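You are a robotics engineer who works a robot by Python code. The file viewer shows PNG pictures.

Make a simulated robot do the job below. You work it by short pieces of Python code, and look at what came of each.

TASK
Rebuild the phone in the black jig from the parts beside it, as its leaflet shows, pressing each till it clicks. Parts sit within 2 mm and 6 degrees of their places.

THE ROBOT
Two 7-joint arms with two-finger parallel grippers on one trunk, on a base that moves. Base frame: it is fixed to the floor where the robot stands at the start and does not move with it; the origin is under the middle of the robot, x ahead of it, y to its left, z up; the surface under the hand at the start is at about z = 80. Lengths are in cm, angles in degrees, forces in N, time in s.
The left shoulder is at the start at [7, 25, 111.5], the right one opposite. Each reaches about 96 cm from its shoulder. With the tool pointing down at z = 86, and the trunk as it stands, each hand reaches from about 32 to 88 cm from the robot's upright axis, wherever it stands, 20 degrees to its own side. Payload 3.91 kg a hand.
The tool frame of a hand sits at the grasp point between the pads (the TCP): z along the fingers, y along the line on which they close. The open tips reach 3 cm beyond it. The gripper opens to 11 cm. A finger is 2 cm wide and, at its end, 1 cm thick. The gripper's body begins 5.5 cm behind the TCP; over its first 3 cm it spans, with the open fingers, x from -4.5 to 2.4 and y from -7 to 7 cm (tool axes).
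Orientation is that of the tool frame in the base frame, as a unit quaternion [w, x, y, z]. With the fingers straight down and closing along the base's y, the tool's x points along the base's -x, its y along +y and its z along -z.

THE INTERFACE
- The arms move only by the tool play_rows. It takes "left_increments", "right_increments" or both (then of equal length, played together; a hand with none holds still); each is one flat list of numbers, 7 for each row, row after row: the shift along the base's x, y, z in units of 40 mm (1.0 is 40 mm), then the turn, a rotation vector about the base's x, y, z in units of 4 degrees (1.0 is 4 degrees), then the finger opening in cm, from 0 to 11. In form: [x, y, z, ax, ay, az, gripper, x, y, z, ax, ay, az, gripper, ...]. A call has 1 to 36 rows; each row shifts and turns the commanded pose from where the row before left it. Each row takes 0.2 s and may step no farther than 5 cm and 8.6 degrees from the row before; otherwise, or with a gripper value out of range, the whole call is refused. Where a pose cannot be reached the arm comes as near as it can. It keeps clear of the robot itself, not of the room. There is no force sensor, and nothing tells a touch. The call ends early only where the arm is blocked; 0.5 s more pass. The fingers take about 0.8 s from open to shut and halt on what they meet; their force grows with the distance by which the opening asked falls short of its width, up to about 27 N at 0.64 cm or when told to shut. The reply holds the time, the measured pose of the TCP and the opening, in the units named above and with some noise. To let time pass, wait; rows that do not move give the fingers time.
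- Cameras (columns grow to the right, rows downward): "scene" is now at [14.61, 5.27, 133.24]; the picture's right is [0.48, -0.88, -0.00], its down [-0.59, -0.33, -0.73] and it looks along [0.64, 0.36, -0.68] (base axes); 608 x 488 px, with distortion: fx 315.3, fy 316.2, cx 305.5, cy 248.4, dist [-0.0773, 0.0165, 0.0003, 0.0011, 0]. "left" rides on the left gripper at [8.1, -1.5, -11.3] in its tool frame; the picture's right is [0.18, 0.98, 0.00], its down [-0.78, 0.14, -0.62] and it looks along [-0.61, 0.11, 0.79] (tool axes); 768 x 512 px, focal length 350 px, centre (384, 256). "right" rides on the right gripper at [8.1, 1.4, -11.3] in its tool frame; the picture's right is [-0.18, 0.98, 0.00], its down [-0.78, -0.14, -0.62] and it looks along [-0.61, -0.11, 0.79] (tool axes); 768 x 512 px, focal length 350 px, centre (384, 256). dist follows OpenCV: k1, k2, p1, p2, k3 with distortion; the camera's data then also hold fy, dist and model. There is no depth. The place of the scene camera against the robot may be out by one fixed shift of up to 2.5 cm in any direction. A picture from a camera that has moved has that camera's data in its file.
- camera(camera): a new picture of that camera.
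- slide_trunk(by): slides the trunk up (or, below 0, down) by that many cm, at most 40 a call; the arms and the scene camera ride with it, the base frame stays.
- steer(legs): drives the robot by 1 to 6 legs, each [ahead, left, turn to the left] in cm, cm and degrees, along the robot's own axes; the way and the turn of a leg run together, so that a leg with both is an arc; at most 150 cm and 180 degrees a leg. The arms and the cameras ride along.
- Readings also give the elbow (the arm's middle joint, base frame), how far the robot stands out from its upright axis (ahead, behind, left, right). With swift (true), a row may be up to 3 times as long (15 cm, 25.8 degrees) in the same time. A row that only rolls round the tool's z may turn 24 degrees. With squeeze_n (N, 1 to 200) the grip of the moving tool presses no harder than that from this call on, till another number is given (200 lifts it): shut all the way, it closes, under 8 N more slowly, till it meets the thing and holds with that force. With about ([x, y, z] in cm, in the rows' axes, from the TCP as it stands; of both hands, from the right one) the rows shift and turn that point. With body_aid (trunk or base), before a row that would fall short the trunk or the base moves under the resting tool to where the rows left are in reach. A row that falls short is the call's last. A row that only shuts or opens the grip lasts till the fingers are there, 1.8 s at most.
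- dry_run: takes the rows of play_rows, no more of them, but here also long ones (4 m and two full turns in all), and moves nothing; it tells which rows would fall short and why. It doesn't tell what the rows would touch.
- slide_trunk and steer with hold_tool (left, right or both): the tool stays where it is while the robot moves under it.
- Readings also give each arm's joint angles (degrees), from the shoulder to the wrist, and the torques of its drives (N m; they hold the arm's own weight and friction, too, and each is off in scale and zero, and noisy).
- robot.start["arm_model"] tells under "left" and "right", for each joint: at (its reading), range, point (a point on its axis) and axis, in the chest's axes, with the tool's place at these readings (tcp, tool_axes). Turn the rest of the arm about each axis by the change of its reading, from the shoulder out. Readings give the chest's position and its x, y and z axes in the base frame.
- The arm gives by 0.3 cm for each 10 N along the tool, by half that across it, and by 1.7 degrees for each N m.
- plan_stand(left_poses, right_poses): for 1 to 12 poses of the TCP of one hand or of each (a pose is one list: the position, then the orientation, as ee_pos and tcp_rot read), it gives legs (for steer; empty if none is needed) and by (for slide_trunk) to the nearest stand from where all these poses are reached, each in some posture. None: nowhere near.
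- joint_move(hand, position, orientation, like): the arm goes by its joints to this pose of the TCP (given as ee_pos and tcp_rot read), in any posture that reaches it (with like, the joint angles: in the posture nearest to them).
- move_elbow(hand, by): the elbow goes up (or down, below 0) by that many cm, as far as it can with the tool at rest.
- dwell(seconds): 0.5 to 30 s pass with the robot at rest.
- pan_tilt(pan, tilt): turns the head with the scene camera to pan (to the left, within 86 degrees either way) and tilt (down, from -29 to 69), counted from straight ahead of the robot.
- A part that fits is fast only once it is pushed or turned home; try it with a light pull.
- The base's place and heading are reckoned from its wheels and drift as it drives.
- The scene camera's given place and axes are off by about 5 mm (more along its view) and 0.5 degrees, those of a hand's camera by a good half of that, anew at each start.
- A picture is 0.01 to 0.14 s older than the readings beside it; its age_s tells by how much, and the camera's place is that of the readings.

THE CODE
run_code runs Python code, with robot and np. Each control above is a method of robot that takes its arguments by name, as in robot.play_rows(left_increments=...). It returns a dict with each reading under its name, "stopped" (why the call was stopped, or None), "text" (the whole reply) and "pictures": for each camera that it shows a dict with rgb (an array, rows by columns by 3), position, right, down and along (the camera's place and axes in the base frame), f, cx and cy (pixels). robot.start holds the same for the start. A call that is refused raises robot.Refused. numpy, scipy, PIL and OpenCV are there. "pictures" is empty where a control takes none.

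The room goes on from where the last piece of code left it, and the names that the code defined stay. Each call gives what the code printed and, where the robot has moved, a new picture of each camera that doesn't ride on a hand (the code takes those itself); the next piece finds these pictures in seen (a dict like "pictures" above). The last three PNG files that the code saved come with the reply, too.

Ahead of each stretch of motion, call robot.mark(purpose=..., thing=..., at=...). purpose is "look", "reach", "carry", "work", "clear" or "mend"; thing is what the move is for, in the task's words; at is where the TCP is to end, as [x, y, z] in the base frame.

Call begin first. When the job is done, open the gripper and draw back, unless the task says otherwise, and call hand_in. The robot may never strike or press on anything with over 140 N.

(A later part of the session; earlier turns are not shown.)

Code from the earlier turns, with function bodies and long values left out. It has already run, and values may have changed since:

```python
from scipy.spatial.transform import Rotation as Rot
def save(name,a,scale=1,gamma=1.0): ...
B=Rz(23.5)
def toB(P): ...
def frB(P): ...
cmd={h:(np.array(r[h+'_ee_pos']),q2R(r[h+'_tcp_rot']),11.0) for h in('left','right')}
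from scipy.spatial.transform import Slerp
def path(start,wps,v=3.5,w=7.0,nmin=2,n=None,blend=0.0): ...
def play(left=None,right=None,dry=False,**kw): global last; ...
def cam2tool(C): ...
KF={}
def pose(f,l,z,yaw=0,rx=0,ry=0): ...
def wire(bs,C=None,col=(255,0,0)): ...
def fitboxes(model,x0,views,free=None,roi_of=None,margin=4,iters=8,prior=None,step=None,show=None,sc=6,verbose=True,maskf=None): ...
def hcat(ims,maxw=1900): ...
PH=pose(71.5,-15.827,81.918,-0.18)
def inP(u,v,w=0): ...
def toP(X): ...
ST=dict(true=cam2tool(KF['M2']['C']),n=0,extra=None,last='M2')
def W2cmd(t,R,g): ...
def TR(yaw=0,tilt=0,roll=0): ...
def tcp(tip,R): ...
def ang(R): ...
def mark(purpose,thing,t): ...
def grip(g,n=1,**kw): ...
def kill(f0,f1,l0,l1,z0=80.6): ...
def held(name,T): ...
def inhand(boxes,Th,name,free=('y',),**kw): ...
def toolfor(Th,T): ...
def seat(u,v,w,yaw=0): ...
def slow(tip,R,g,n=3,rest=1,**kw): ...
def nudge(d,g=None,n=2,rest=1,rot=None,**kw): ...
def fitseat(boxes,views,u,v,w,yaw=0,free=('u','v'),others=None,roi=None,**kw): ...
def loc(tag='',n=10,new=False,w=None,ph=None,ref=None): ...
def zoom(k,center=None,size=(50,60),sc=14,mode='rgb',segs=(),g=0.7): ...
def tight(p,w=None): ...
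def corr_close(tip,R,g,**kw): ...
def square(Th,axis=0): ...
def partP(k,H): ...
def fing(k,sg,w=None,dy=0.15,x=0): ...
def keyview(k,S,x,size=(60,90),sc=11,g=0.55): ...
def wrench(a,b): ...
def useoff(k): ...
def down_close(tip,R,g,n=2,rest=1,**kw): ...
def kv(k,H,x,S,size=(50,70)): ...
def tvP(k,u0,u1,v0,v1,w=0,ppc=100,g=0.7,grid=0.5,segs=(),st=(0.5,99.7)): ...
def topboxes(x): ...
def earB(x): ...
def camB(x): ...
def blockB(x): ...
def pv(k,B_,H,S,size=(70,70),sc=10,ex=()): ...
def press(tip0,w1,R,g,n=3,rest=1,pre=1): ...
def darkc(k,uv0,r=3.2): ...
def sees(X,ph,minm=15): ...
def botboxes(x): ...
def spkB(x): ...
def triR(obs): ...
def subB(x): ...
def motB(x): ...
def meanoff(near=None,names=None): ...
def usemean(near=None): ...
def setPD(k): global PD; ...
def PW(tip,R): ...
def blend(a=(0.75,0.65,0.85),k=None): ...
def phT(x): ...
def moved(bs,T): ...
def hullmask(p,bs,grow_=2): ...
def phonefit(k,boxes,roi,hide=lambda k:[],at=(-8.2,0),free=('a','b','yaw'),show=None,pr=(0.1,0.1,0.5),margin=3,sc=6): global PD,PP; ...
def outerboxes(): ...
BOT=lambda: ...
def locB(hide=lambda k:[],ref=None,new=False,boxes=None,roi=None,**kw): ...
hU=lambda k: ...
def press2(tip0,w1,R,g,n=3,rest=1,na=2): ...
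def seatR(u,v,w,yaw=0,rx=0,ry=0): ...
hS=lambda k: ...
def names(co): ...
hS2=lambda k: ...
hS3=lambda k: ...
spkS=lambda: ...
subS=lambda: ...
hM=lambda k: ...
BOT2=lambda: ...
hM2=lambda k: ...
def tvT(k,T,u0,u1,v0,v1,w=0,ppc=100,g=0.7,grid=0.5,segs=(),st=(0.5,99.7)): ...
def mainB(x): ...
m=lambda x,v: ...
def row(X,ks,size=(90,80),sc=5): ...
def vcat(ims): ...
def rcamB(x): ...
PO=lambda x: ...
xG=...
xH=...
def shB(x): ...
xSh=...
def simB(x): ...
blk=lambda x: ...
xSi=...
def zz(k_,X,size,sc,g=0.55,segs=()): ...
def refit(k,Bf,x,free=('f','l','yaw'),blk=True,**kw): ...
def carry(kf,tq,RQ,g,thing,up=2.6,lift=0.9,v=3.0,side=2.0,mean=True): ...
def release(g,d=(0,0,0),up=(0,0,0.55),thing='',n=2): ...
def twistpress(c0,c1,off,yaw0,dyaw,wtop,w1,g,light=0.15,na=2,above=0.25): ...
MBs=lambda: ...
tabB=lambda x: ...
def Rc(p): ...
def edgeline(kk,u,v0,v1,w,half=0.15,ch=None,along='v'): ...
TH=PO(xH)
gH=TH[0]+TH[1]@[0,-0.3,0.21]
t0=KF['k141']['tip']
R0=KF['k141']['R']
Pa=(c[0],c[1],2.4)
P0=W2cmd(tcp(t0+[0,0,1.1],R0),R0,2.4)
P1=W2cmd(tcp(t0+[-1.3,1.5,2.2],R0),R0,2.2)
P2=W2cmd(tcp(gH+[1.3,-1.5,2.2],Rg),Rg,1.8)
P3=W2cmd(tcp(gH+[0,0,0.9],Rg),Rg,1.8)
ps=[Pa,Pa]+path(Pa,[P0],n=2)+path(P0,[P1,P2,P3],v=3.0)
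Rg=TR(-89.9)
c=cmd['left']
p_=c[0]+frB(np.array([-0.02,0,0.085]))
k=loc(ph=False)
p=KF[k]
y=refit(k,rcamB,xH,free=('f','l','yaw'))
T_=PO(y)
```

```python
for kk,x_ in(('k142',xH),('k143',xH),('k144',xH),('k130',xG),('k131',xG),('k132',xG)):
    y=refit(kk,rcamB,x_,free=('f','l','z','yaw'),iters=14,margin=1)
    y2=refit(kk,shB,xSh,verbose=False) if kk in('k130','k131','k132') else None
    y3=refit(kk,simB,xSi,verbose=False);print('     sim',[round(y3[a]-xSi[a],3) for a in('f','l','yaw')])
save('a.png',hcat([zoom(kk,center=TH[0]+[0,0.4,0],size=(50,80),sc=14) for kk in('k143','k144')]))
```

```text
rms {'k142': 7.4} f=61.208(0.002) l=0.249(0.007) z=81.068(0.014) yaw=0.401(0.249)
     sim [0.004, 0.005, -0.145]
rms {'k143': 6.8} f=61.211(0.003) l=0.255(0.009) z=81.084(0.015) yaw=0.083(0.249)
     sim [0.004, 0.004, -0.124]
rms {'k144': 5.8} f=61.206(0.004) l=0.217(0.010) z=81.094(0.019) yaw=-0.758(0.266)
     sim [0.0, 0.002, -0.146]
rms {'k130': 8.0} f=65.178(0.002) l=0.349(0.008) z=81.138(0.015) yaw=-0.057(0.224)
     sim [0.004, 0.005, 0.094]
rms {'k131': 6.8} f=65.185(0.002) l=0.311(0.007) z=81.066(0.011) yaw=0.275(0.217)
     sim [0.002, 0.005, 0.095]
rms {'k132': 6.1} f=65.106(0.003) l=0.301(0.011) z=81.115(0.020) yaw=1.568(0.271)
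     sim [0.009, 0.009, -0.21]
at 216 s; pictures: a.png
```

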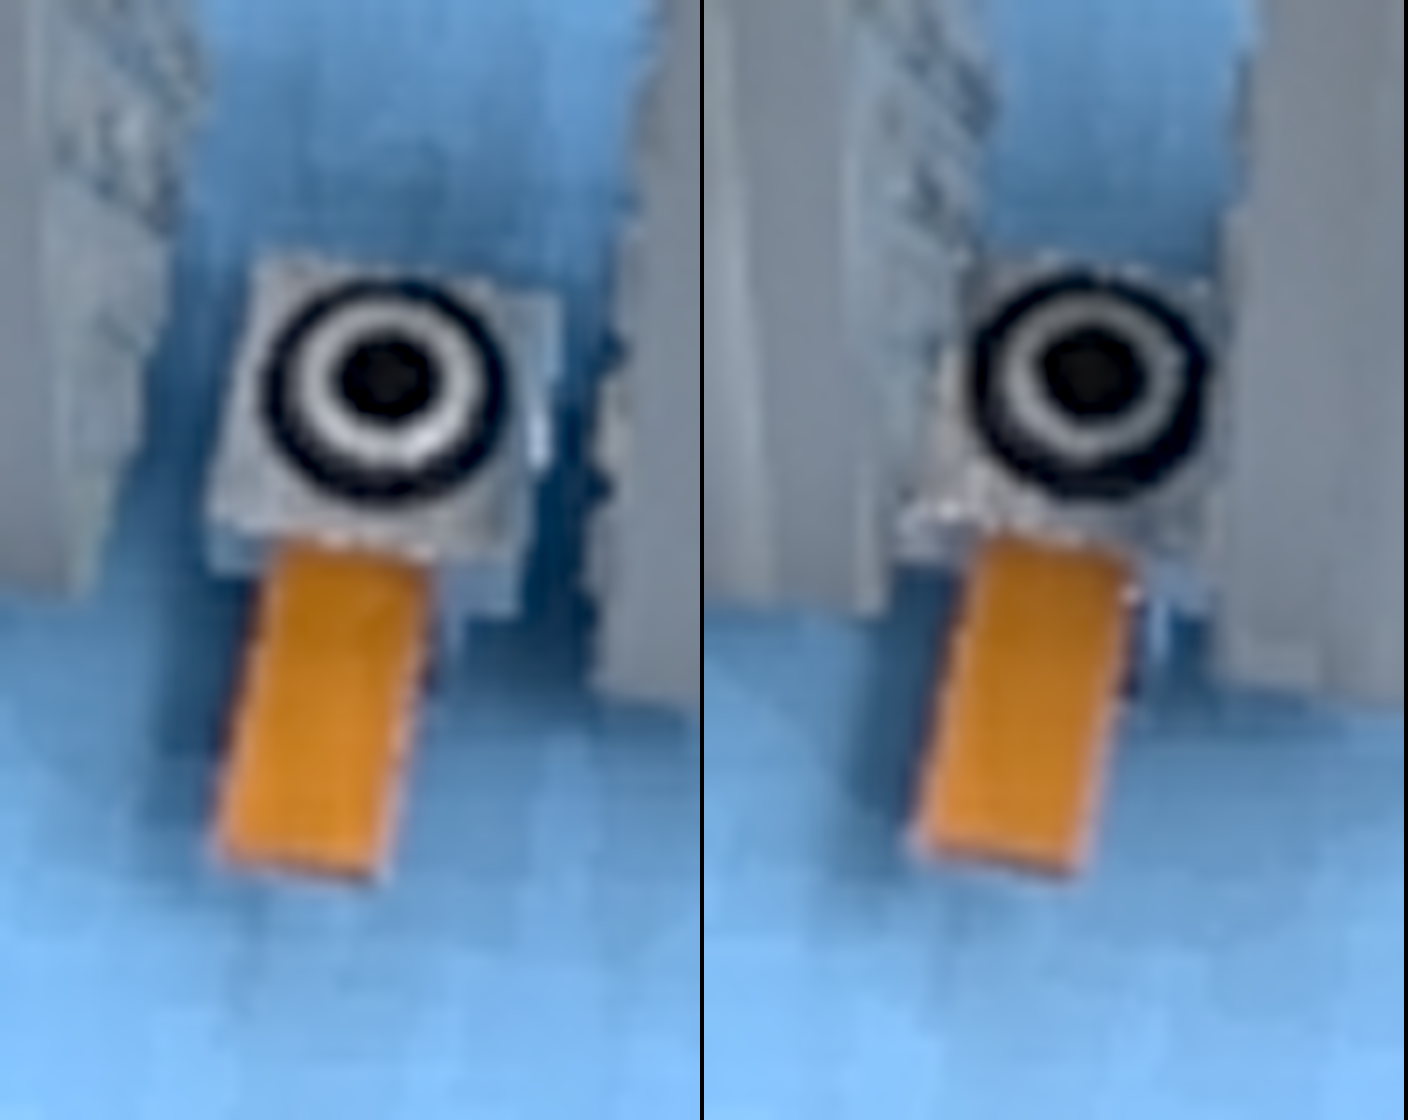

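```python
HH=square(held('k144',pose(61.208,0.234,81.122,0)),1);print(HH[0].round(3))
kill(60.4,62.0,-0.6,2.1,81.0)
SH=seat(3.935,-2.525,0.0)
tq,RQ=toolfor(HH,seat(3.935,-2.525,0.9));print(toP(tq),ang(RQ))
def carry(kf,tq,RQ,g,thing,up=2.6,lift=0.9,v=3.0,side=2.0,off=None,hi=0.9):
    t0=KF[kf]['tip'];R0=KF[kf]['R'];useoff(kf)
    P0=W2cmd(tcp(t0+[0,0,lift],R0),R0,g)
    if off is None: usemean(tq)
    else: useavg(off)
    tw,Rw=PW(tq,RQ);mark('carry',thing,tcp(tw,Rw))
    d=(tw-t0)*[1,1,0];d/=np.linalg.norm(d);Rm=Slerp([0,1],Rot.from_matrix([R0,Rw]))
    Ra,Rb=Rm(0.1).as_matrix(),Rm(0.92).as_matrix()
    P1=W2cmd(tcp(t0+d*side+[0,0,up],Ra),Ra,g);P2=W2cmd(tcp(tw-d*side+[0,0,hi],Rb),Rb,g);P3=W2cmd(tcp(tw,Rw),Rw,g)
    ps=path(cmd['left'],[P0],n=2)+path(P0,[P1,P2,P3],v=v)
    return play(ps+[ps[-1]])
def useavg(ks):
    d=[];r=[]
    for k_ in ks:
        p=KF[k_];t,R=cam2tool(p['C']);d.append(t-toB(p['cmd'][0]));r.append(Rot.from_matrix(R@(B.T@p['cmd'][1]).T).as_rotvec())
    c=cmd['left'];ST['cmd']=c;ST['true']=(toB(c[0])+np.mean(d,0),Rot.from_rotvec(np.mean(r,0)).as_matrix()@B.T@c[1])
carry('k144',tq,RQ,0.4,'small rear camera',off=['k133','k134','k135','k136','k137','k139','k140'])
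k=loc(ph=True)
HH2=inhand(rcamB(xH),HH,k,free=('x','y','z','yaw'),maskf=tight,show='b.png',sc=6,iters=10,margin=1)
print(partP(k,HH),partP(k,HH2))
xs=fitseat(rcamB(xG),[k],5.37,-2.53,0.02,-4,free=('u','v','yaw'),others=[],maskf=tight,iters=10,margin=1)
save('a.png',KF[k]['rgb'][::-1,::-1][230:420,280:500],5,0.8)
```

```text
[ 0.158 -0.     3.244]
[ 3.935      -2.68539563  1.14239361] [-90.18       -0.4539261   0.       ]
k145 t 218.5 n 34 chi 1.15 tip [ 75.426 -18.72   82.955] ypr [-9.004e+01 -5.200e-01  6.000e-02] true-cmd [ 0.22  -0.6    0.101] vs prior [ 0.01  0.01 -0.08] w 0.89 F 
   phone: n 181 79 chi 0.96 tip in P [ 3.983 -2.793  1.046] ypr [-8.975e+01 -2.400e-01  3.000e-02] | frame shift [-0.033 -0.063  0.004] rot [ 0.28 -0.02 -0.29] rise at tip -0.008
rms {'k145p': 5.8} x=0.003(0.011) y=-0.004(0.003) z=-0.015(0.018) yaw=-0.349(0.264)
(array([ 3.982, -2.634,  0.803]), array([ 0.43, -0.03, -0.22])) (array([ 3.978, -2.63 ,  0.818]), array([ 0.78, -0.03, -0.22]))
rms {'k145p': 6.8} u=5.364(0.004) v=-2.523(0.005) yaw=-3.509(0.337)
at 219 s; pictures: scene, b.png, a.png
```

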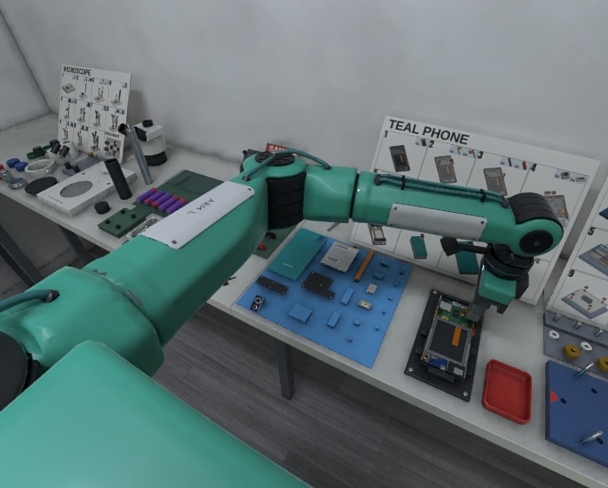

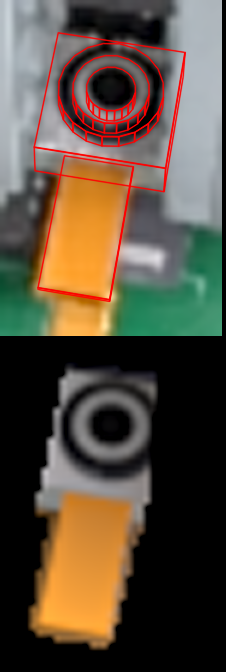

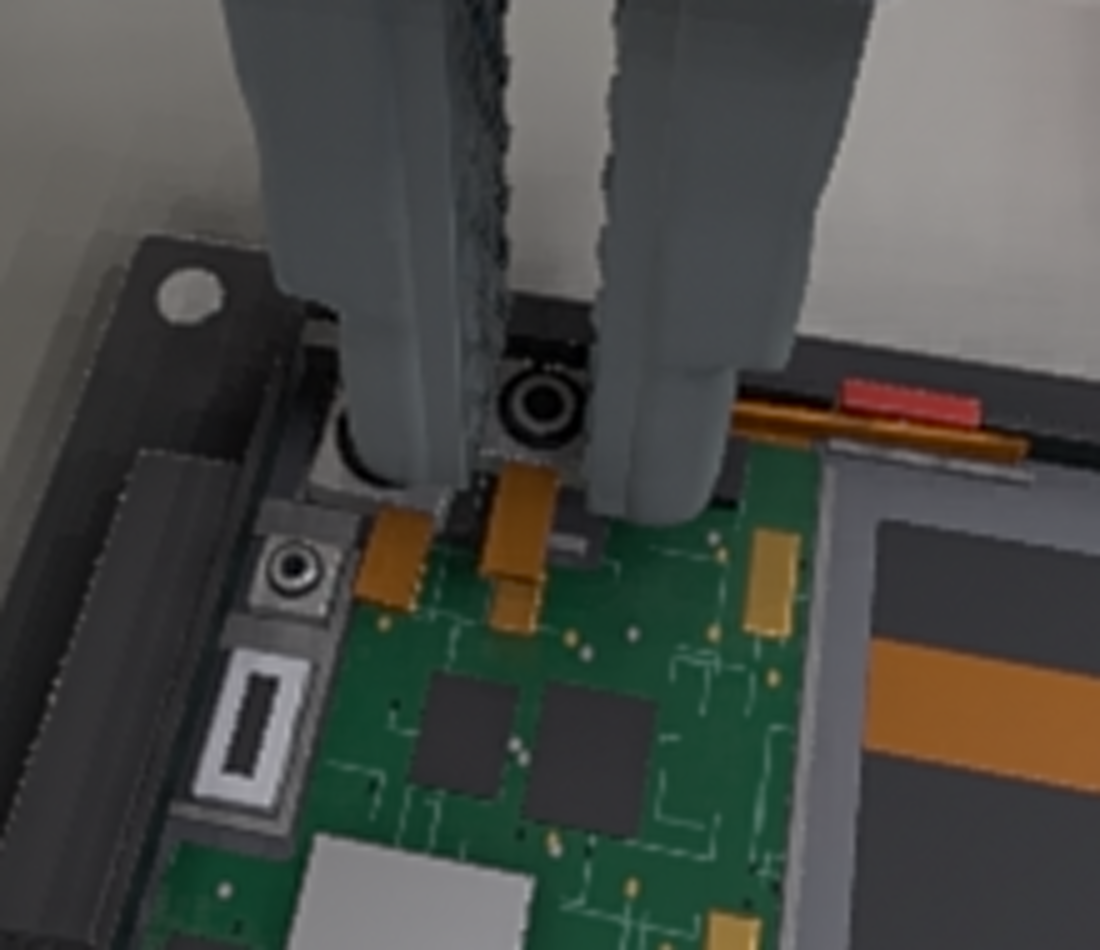

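```python
HH=(HH[0]+[0.002,0,-0.008],HH[1])
tq,RQ=toolfor(HH,seat(3.925,-2.525,0.375))
blend();slow(tq,RQ,0.4,n=3,rest=1)
k=loc(ph=True,ref='k145');print(partP(k,HH),fing(k,1,dy=0.5),fing(k,-1,dy=0.5))
```

```text
k146 t 219.4 n 32 chi 1.03 tip [ 75.506 -18.615  82.608] ypr [-9.052e+01 -5.900e-01  7.000e-02] true-cmd [ 0.352 -0.54   0.203] vs prior [ 0.04 -0.09 -0.06] w 0.89 F [ 0.4  0.1 -0.6]
   phone: n 182 82 chi 0.96 tip in P [ 4.06  -2.688  0.7  ] ypr [-9.025e+01 -2.500e-01  3.000e-02] | frame shift [-0.032 -0.063  0.003] rot [ 0.34 -0.04 -0.27] rise at tip -0.010
(array([ 4.06 , -2.527,  0.465]), array([-0.07, -0.03, -0.2 ])) [ 5.005 -2.69   0.7  ] [ 3.115 -2.687  0.699]
at 219 s; pictures: scene
```

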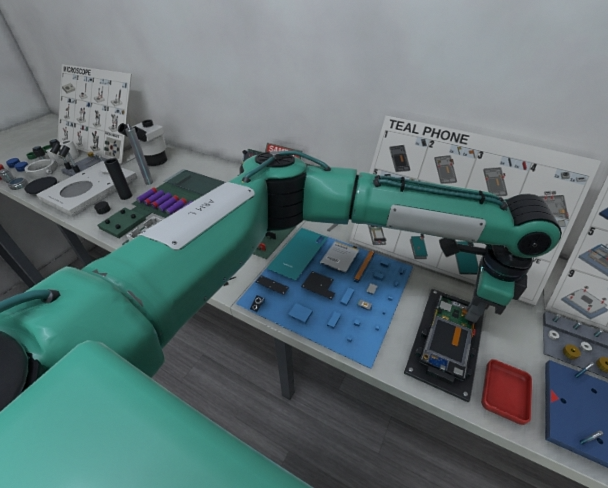

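```python
nudge([-0.10,0.0,-0.09],n=2,rest=1)
k=loc(ph=True,ref='k145');print(partP(k,HH),fing(k,1,dy=0.5),fing(k,-1,dy=0.5))
```

```text
k147 t 220.2 n 27 chi 1.03 tip [ 75.315 -18.523  82.489] ypr [-90.52  -0.49   0.11] true-cmd [ 0.258 -0.443  0.174] vs prior [-0.02 -0.03  0.01] w 0.89 F [ 0.5 -0.3 -1.1]
   phone: n 195 82 chi 1.05 tip in P [ 3.872 -2.599  0.584] ypr [-9.025e+01 -2.700e-01  5.000e-02] | frame shift [-0.036 -0.065 -0.007] rot [ 0.22 -0.07 -0.27] rise at tip -0.013
(array([ 3.872, -2.437,  0.349]), array([-0.07, -0.05, -0.18])) [ 4.817 -2.6    0.585] [ 2.927 -2.597  0.584]
at 220 s; pictures: scene
```

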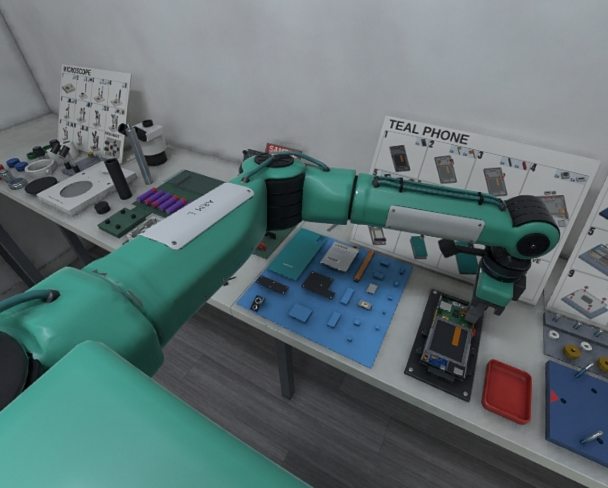

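```python
nudge([0.055,-0.06,0.01],n=1,rest=1)
k=loc(ph=True,ref='k145');print(partP(k,HH),fing(k,1,dy=0.5),fing(k,-1,dy=0.5))
```

```text
k148 t 220.7 n 29 chi 0.98 tip [ 75.282 -18.553  82.5  ] ypr [-9.051e+01 -5.200e-01  8.000e-02] true-cmd [ 0.173 -0.415  0.175] vs prior [ 0.02 -0.04  0.  ] w 0.89 F [ 0.6 -0.1 -0.6]
   phone: n 193 82 chi 0.98 tip in P [ 3.836 -2.631  0.593] ypr [-9.024e+01 -2.400e-01  3.000e-02] | frame shift [-0.032 -0.062 -0.002] rot [ 0.28 -0.05 -0.27] rise at tip -0.012
(array([ 3.836, -2.47 ,  0.358]), array([-0.06, -0.03, -0.22])) [ 4.781 -2.632  0.594] [ 2.891 -2.63   0.593]
at 221 s; pictures: scene
```

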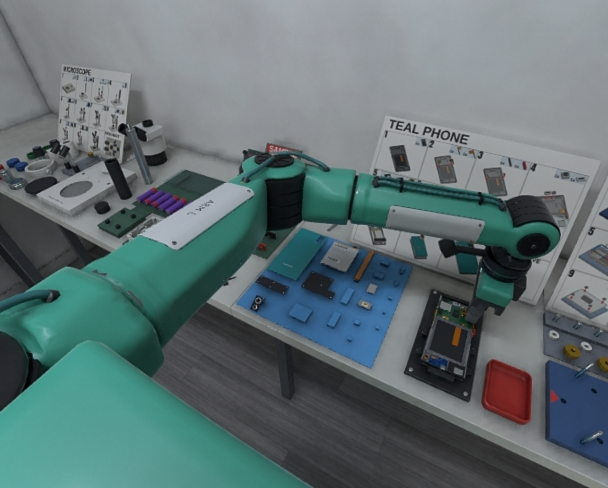

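```python
def release(g,d=(0,0,0),up=(0,0,0.55),thing='',n=2,pre=0):
    c=cmd['left'];p_=c[0]+frB(np.array(d,float))
    mark('clear',thing,cam2tool(KF[ST['last'].rstrip('p')]['C'])[0]+np.array(up))
    return play([(p_,c[1],c[2])]*pre+[(p_,c[1],g)]*2+path((p_,c[1],g),[(p_+frB(np.array(up,float)),c[1],g)],n=n),squeeze_n=200 if not pre else 12)
release(1.35,d=(0.05,-0.02,0),up=(0,0.0,0.5),thing='small rear camera',pre=1)
k=loc(ph=True,ref='k145')
xs=fitseat(rcamB(xH),[k],3.93,-2.52,0.1,0,free=('u','v','w','yaw'),others=[],maskf=tight,show='b.png',sc=8,iters=10,margin=1)
xs=fitseat(rcamB(xH),[k],3.93,-2.52,0.11,0,free=('u','v','yaw'),others=[],maskf=tight,iters=10,margin=1)
save('a.png',zoom(k,center=SH[0],size=(100,100),sc=9))
```

```text
k149 t 222.2 n 26 chi 0.79 tip [ 75.336 -18.62   83.003] ypr [-9.053e+01 -5.500e-01  4.000e-02] true-cmd [ 0.178 -0.463  0.178] vs prior [-0.07 -0.08 -0.05] w 1.3 F [ 0.4 -0.3 -0.5]
   phone: n 181 80 chi 0.95 tip in P [ 3.894 -2.696  1.093] ypr [-9.026e+01 -2.800e-01 -1.000e-02] | frame shift [-0.036 -0.062  0.002] rot [ 0.27 -0.05 -0.27] rise at tip -0.008
rms {'k149p': 6.4} u=3.894(0.002) v=-2.537(0.008) w=0.151(0.015) yaw=-4.487(0.260)
rms {'k149p': 6.4} u=3.898(0.002) v=-2.558(0.002) yaw=-4.532(0.246)
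at 222 s; pictures: scene, b.png, a.png
```

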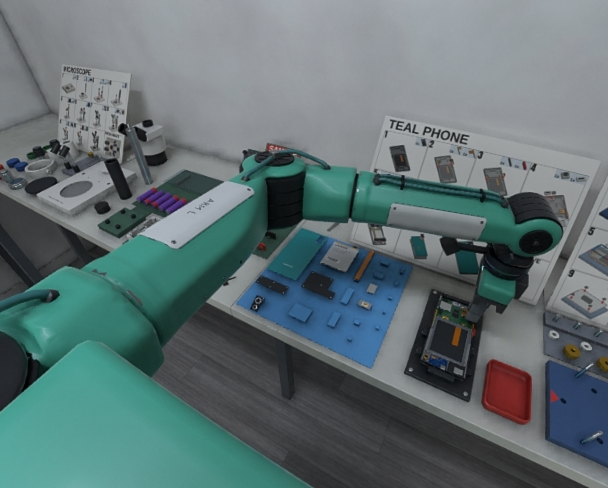

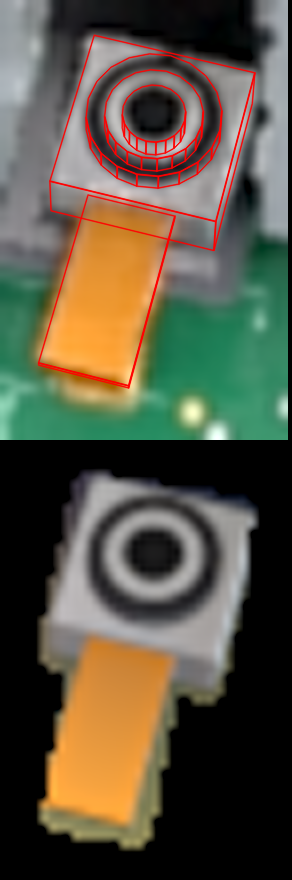

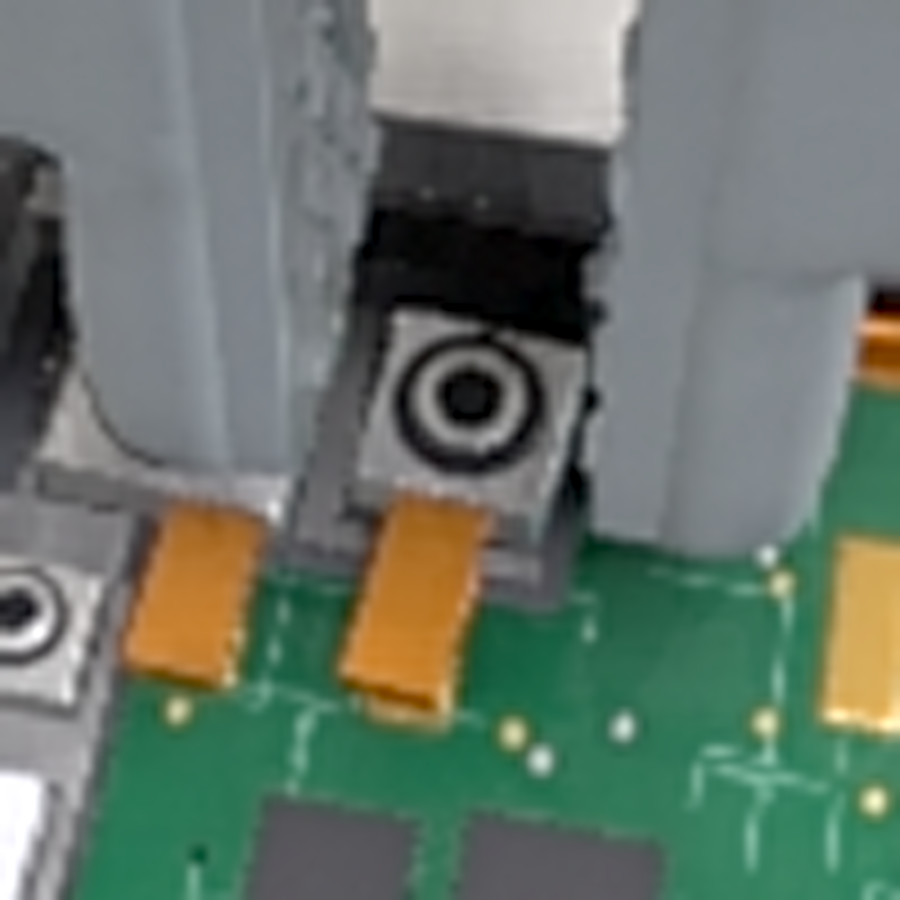

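```python
mark('work','small rear camera',tcp(inP(3.84,-2.5,0.52),PH[1]@TR(-88)))
blend();grip_=None
twistpress((3.895,-2.545),(3.93,-2.53),(-0.08,0.05),-92,4.8,0.66,0.03,0.2,light=0.12)
k=loc(ph=True,ref='k149');print(fing(k,1),fing(k,-1))
save('a.png',hcat([zoom(k,center=SH[0],size=(100,100),sc=9),zoom(k,center=SH[0],size=(100,100),sc=9,segs=wire(rcamB(xH)(SH),KF[k]['C']))]))
```

```text
k150 t 224.1 n 34 chi 0.72 tip [ 75.311 -18.363  82.384] ypr [-8.796e+01 -3.800e-01  4.000e-02] true-cmd [ 0.21  -0.417  0.623] vs prior [ 0.   -0.05  0.03] w 0.03 F [-0.  -1.   8.1]
   phone: n 189 81 chi 0.91 tip in P [ 3.869 -2.452  0.488] ypr [-8.774e+01  2.000e-02  2.000e-02] | frame shift [-0.04  -0.053 -0.005] rot [ 0.41 -0.01 -0.22] rise at tip -0.022
[ 4.034 -2.445  0.488] [ 3.704 -2.459  0.488]
at 224 s; pictures: scene, a.png
```

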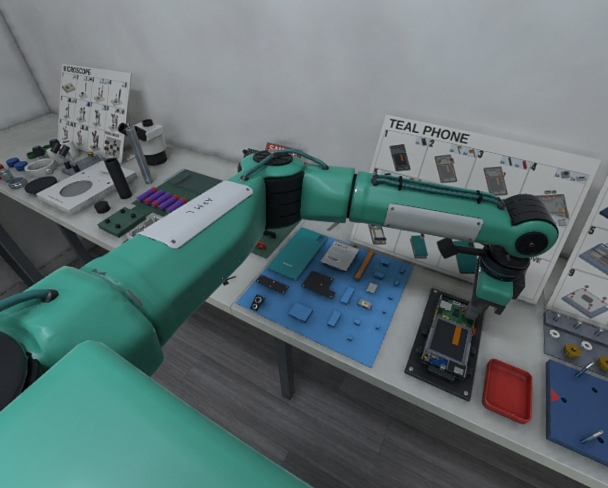

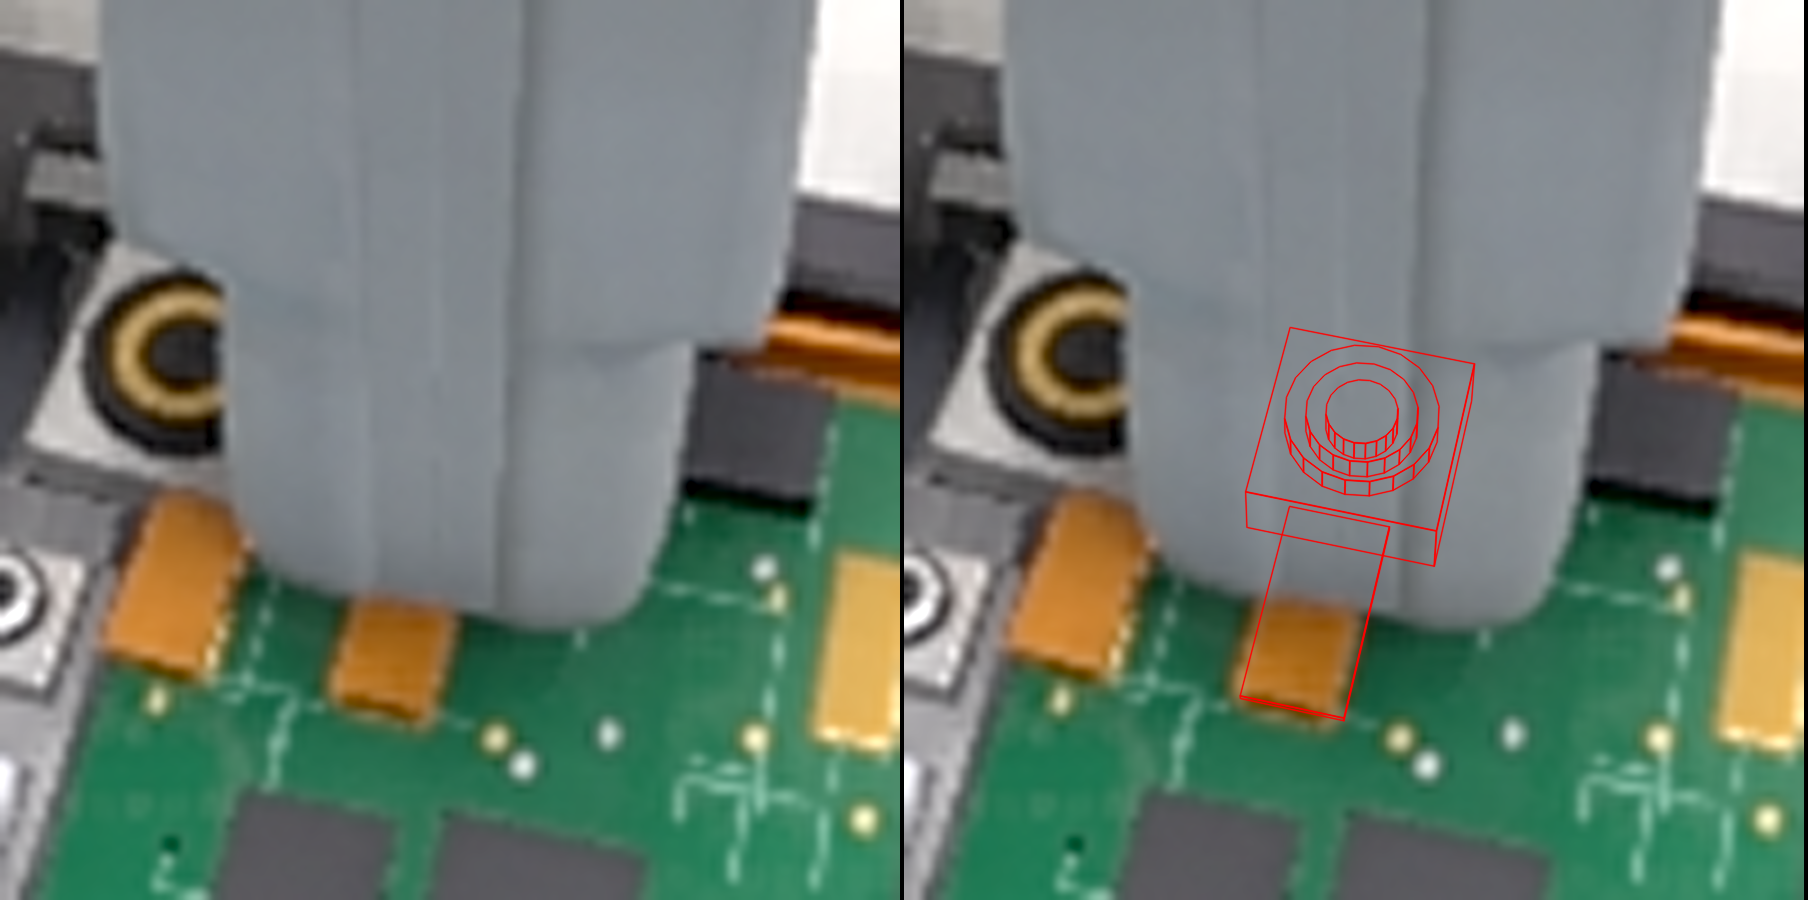

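```python
setPD('k149');TS=PO(xSh);Rg=TR(-90+xSh['yaw']);gS=TS[0]+TS[1]@[0,-0.05,0.02]
def leave(kf,koff,target,Rt,g,thing,g0=None,lift=0.7,hov=0.9,up=2.2,side=2.0,v=3.0,off=None,hi=1.3,Rl=None,purpose='reach'):
    """from a press (keyframe kf, unloaded offsets of koff) straight on to hover over the next grasp"""
    t0=KF[kf]['tip'];R0=KF[kf]['R'] if Rl is None else Rl;useoff(koff);c=cmd['left'];g0=c[2] if g0 is None else g0
    P0=W2cmd(tcp(t0+[0,0,lift],R0),R0,g0)
    mark(purpose,thing,tcp(target,Rt))
    if off is None: usemean(target)
    else: useavg(off)
    d=(target-t0)*[1,1,0];d/=np.linalg.norm(d);Rm=Slerp([0,1],Rot.from_matrix([R0,Rt]));Ra,Rb=Rm(0.1).as_matrix(),Rm(0.92).as_matrix()
    P1=W2cmd(tcp(t0+d*side+[0,0,up],Ra),Ra,g0+(g-g0)*0.3);P2=W2cmd(tcp(target-d*side+[0,0,hov+hi],Rb),Rb,g);P3=W2cmd(tcp(target+[0,0,hov],Rt),Rt,g)
    ps=path(c,[P0],n=2)+path(P0,[P1,P2,P3],v=v)
    return play(ps+[ps[-1]],squeeze_n=200)
leave('k150','k149',gS,Rg,3.1,'shield',up=1.6,off=['k130','k131','k132','k142','k143','k144'],hov=0.8)
k=loc(ph=False);p=KF[k]
y=refit(k,shB,xSh,show='b.png',sc=6);T_=PO(y);print('tip in part',(T_[1].T@(p['tip']-T_[0])).round(3),ang(T_[1].T@p['R']).round(2))
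y3=refit(k,simB,xSi,verbose=False);print('     sim',[round(y3[a]-xSi[a],3) for a in('f','l','yaw')])
save('a.png',KF[k]['rgb'][::-1,::-1],2,0.8)
```

```text
k151 t 227.1 n 38 chi 0.96 tip [74.254  0.792 81.989] ypr [-89.99   0.37   0.17] true-cmd [ 0.37  -0.431  0.321] vs prior [ 0.   -0.1   0.07] w 3.11 F 
rms {'k151': 8.0} f=74.129(0.003) l=0.759(0.004) yaw=0.121(0.213)
tip in part [0.126 0.033 0.899] [-90.11   0.37   0.17]
     sim [-0.004, 0.002, 0.109]
at 227 s; pictures: scene, b.png, a.png
```

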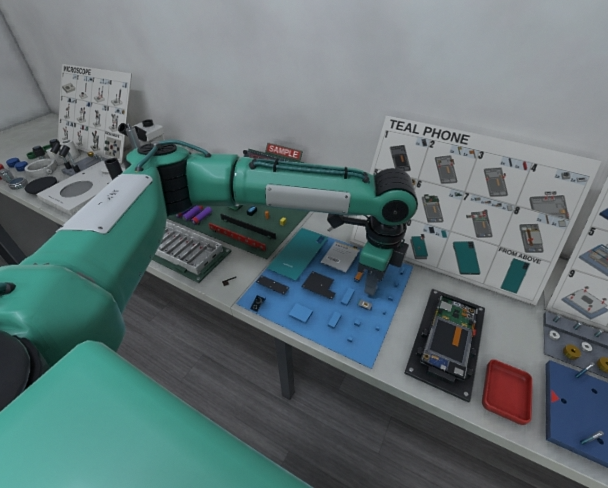

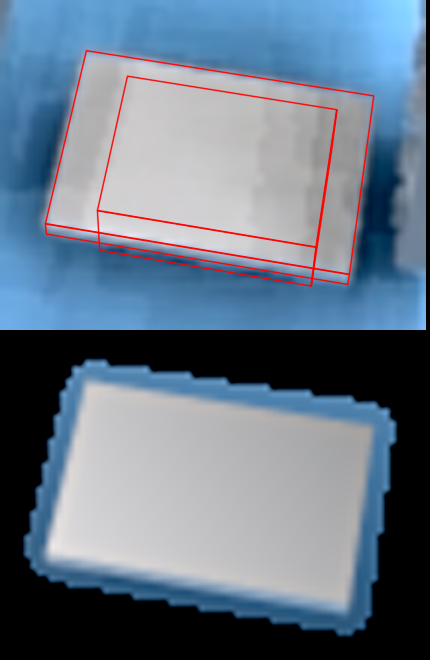

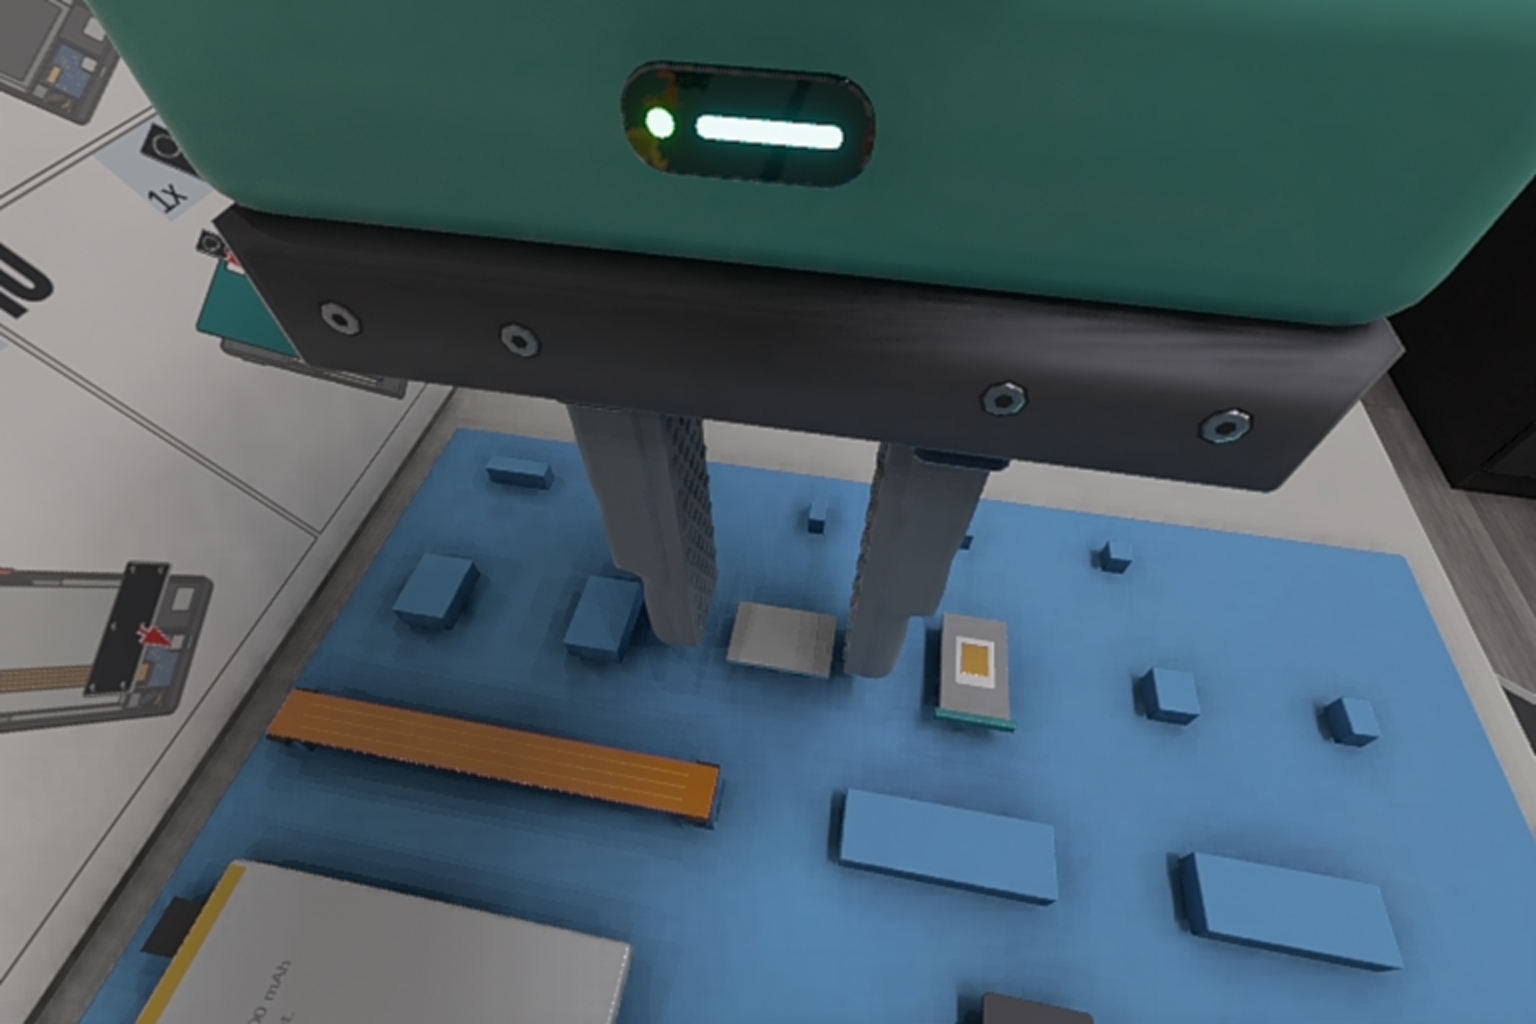

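```python
gS=np.array([74.12,0.75-0.1,81.085])
blend();slow(gS,Rg,2.9,n=3,rest=1)
k=loc(ph=False);p=KF[k]
y=refit(k,shB,xSh,show='b.png',sc=6);T_=PO(y);print('tip in part',(T_[1].T@(p['tip']-T_[0])).round(3),ang(T_[1].T@p['R']).round(2))
```

```text
k152 t 228.3 n 30 chi 0.84 tip [74.118  0.581 81.092] ypr [-90.16  -0.24  -0.12] true-cmd [ 0.335 -0.541  0.308] vs prior [-0.07 -0.09  0.07] w 2.94 F 
rms {'k152': 8.0} f=74.119(0.004) l=0.748(0.004) yaw=-0.028(0.236)
tip in part [-0.001 -0.167  0.002] [-90.13  -0.24  -0.12]
at 228 s; pictures: scene, b.png
```

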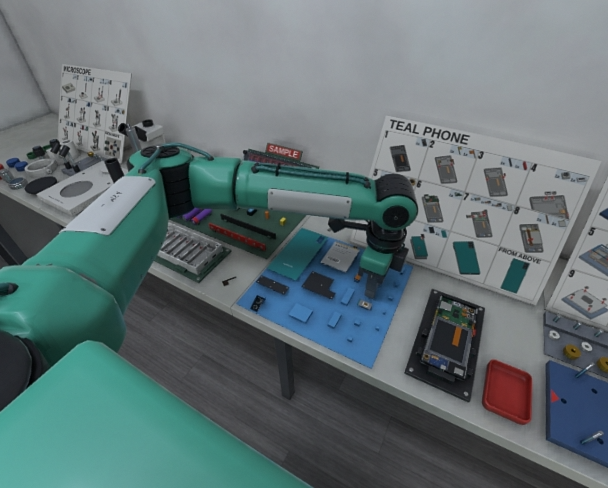

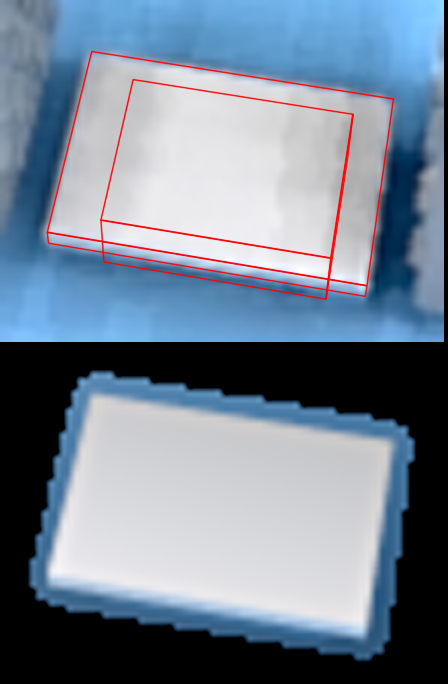

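```python
grip(1.8,squeeze_n=12)
k=loc(ph=False);p=KF[k]
y=refit(k,shB,xSh,show='b.png',sc=6);T_=PO(y);print('tip in part',(T_[1].T@(p['tip']-T_[0])).round(3),ang(T_[1].T@p['R']).round(2))
save('a.png',hcat([zoom(kk,center=TS[0],size=(90,70),sc=10) for kk in('k152',k)]))
```

```text
k153 t 229.1 n 40 chi 0.94 tip [74.113  0.58  81.115] ypr [-90.17  -0.38  -0.27] true-cmd [ 0.338 -0.549  0.331] vs prior [-0.04 -0.11  0.03] w 2.34 F 
rms {'k153': 7.4} f=74.033(0.007) l=0.630(0.005) yaw=-1.816(0.335)
tip in part [ 0.081 -0.048  0.025] [-88.35  -0.38  -0.27]
at 229 s; pictures: scene, b.png, a.png
```

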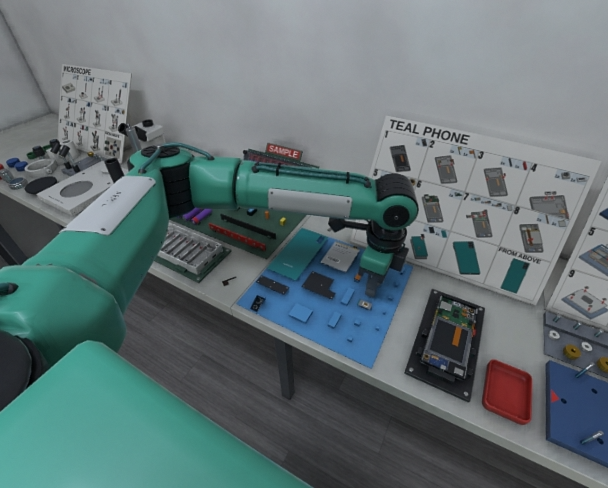

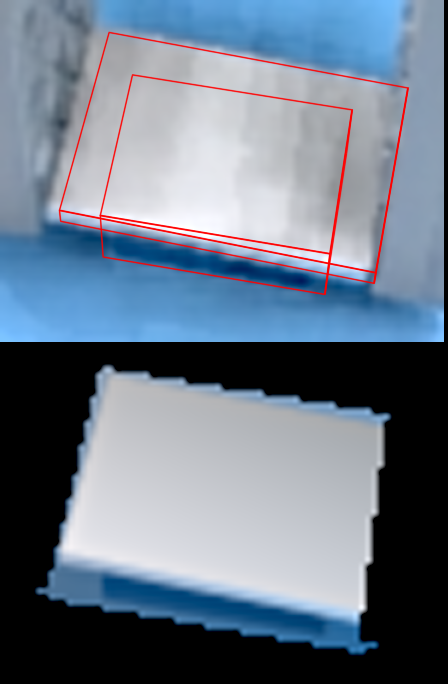

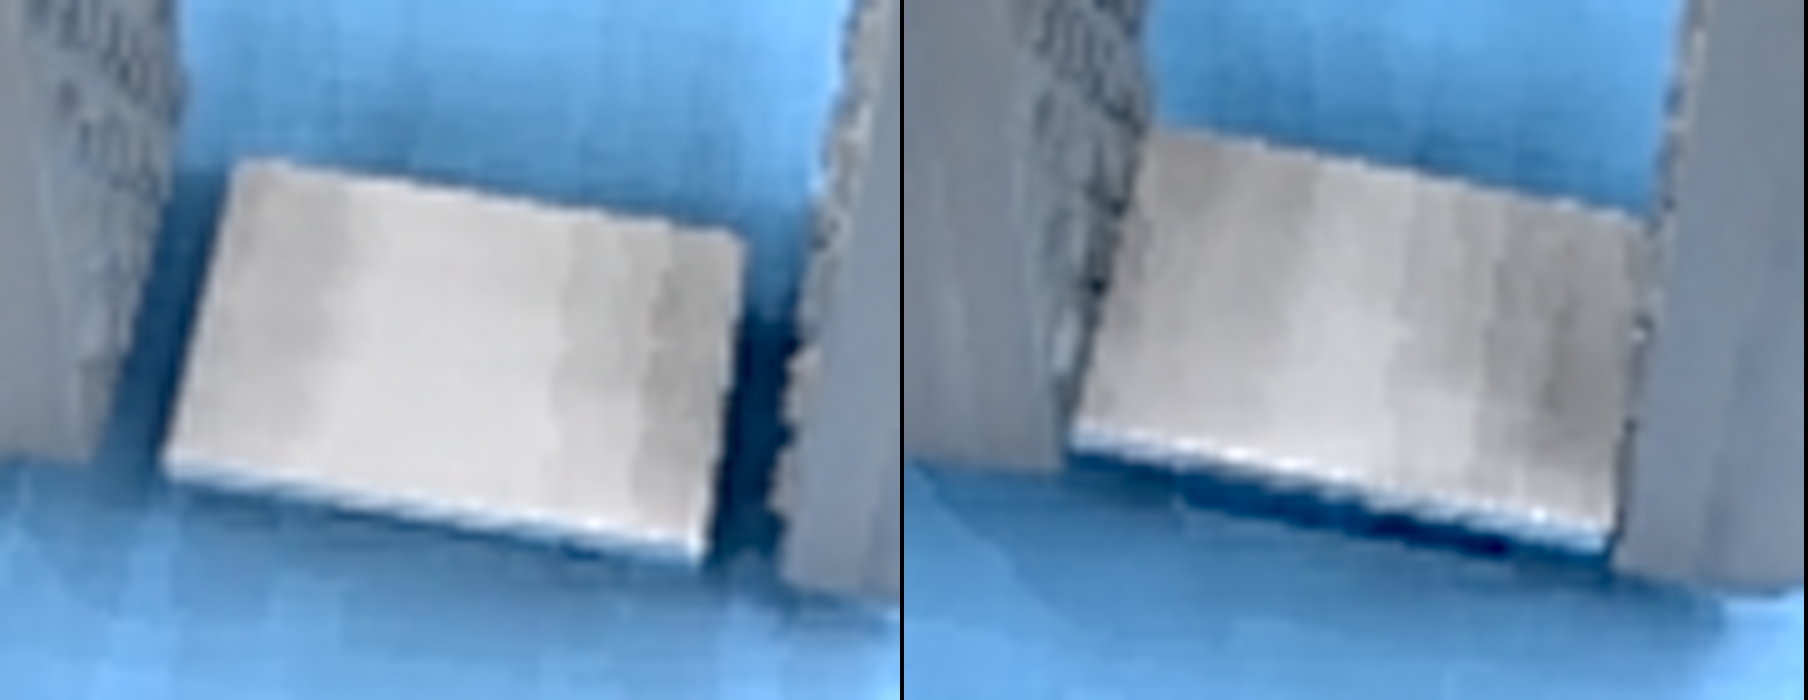

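```python
def corner_fit(k,T0,free,pts_edges):
    pass
x_=dict(xSh,f=74.113,l=0.748,z=81.3,yaw=-0.17,rx=0,ry=0)
mk=lambda p_:tight(p_,w=p_['w']+0.12)
for fr_ in(('z','rx','ry'),('z','ry','yaw'),('l','z','ry','rx'),('l','z','ry','rx','f')):
    y=fitboxes(lambda y,v:shB(xSh)(PO(y))+blockB(xSh),x_,['k153'],free=list(fr_),roi_of=lambda y,v:shB(xSh)(PO(y)),maskf=mk,margin=2,iters=12,show='b.png',sc=9,prior=dict(l=0.06,f=0.02))
```

```text
rms {'k153': 7.9} z=81.338(0.007) rx=-1.553(0.620) ry=-3.414(0.498)
rms {'k153': 8.0} z=81.342(0.007) ry=-0.921(0.827) yaw=-1.652(0.456)
rms {'k153': 7.7} l=0.666(0.015) z=81.190(0.026) ry=-3.497(0.508) rx=-3.266(0.658)
rms {'k153': 7.7} l=0.663(0.017) z=81.185(0.029) ry=-3.534(0.517) rx=-3.241(0.653) f=74.113(0.005)
at 229 s; pictures: b.png
```

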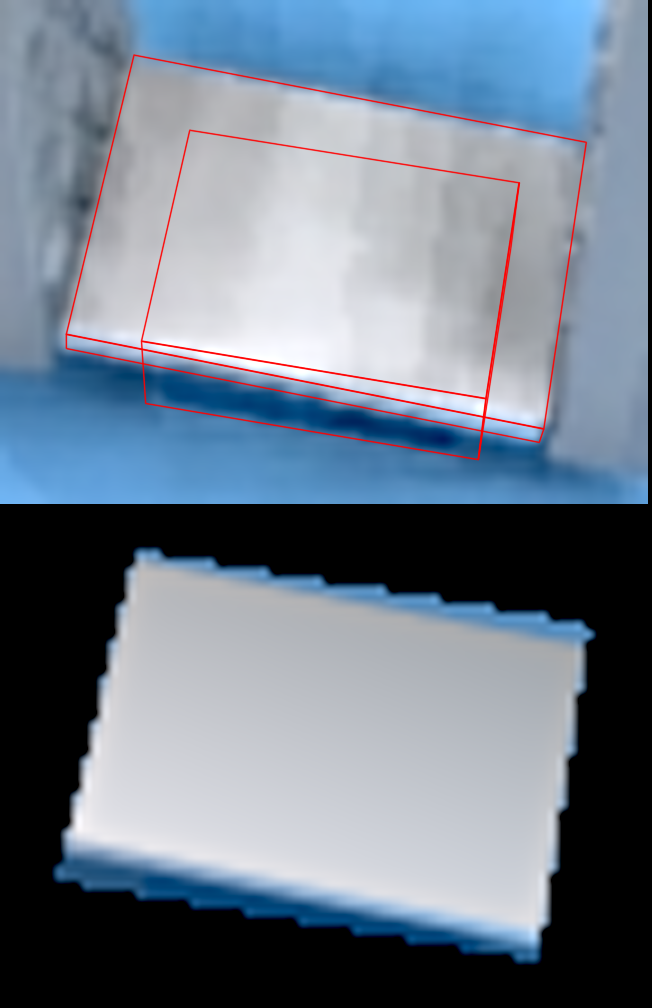

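```python
HSh=held('k153',pose(74.113,0.712,81.27,-0.17,-2.3,-3.4));print(HSh[0].round(3))
kill(72.7,75.5,-0.3,1.8,81.0)
def over(H,u,v,w,Rt):
    """tip position that puts the held part's origin at (u,v,w) with the tool turned Rt"""
    return inP(u,v,w)-Rt@H[0]+Rt@[0,0,3.]
RQ=PH[1]@TR(-90);tq=over(HSh,3.56,0,1.05,RQ);print(toP(tq))
OFFP=['k133','k134','k135','k136','k137','k139','k140','k145','k146','k147','k148','k149']
carry('k153',tq,RQ,1.8,'shield',off=OFFP,up=2.3)
k=loc(ph=True)
HS2=inhand(shB(xSh),HSh,k,free=('x','z','rx','ry'),maskf=mk,show='b.png',sc=8,iters=10,margin=1,prior=dict(x=0.05,z=0.08,rx=2,ry=2))
print(partP(k,HSh),partP(k,HS2))
save('a.png',KF[k]['rgb'][::-1,::-1][230:420,280:500],5,0.8)
```

```text
[ 1.330e-01 -1.000e-03  2.846e+00]
[ 3.56077115 -0.13294469  0.89593284]
k154 t 231.5 n 38 chi 0.99 tip [ 75.043 -16.144  82.949] ypr [-9.053e+01 -2.600e-01 -9.000e-02] true-cmd [ 0.235 -0.581  0.306] vs prior [-0.03 -0.07 -0.1 ] w 2.34 F 
   phone: n 147 62 chi 1.07 tip in P [ 3.551 -0.233  1.024] ypr [-9.041e+01 -6.000e-02 -1.100e-01] | frame shift [-0.006 -0.061  0.006] rot [ 0.2  -0.02 -0.12] rise at tip 0.007
rms {'k154p': 8.4} x=-0.038(0.012) z=0.066(0.019) rx=-0.213(0.380) ry=-0.869(0.580)
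(array([ 3.551, -0.1  ,  1.178]), array([-0.21, -3.56, -2.63])) (array([ 3.551, -0.138,  1.112]), array([-0.16, -3.77, -3.5 ]))
at 232 s; pictures: scene, b.png, a.png
```

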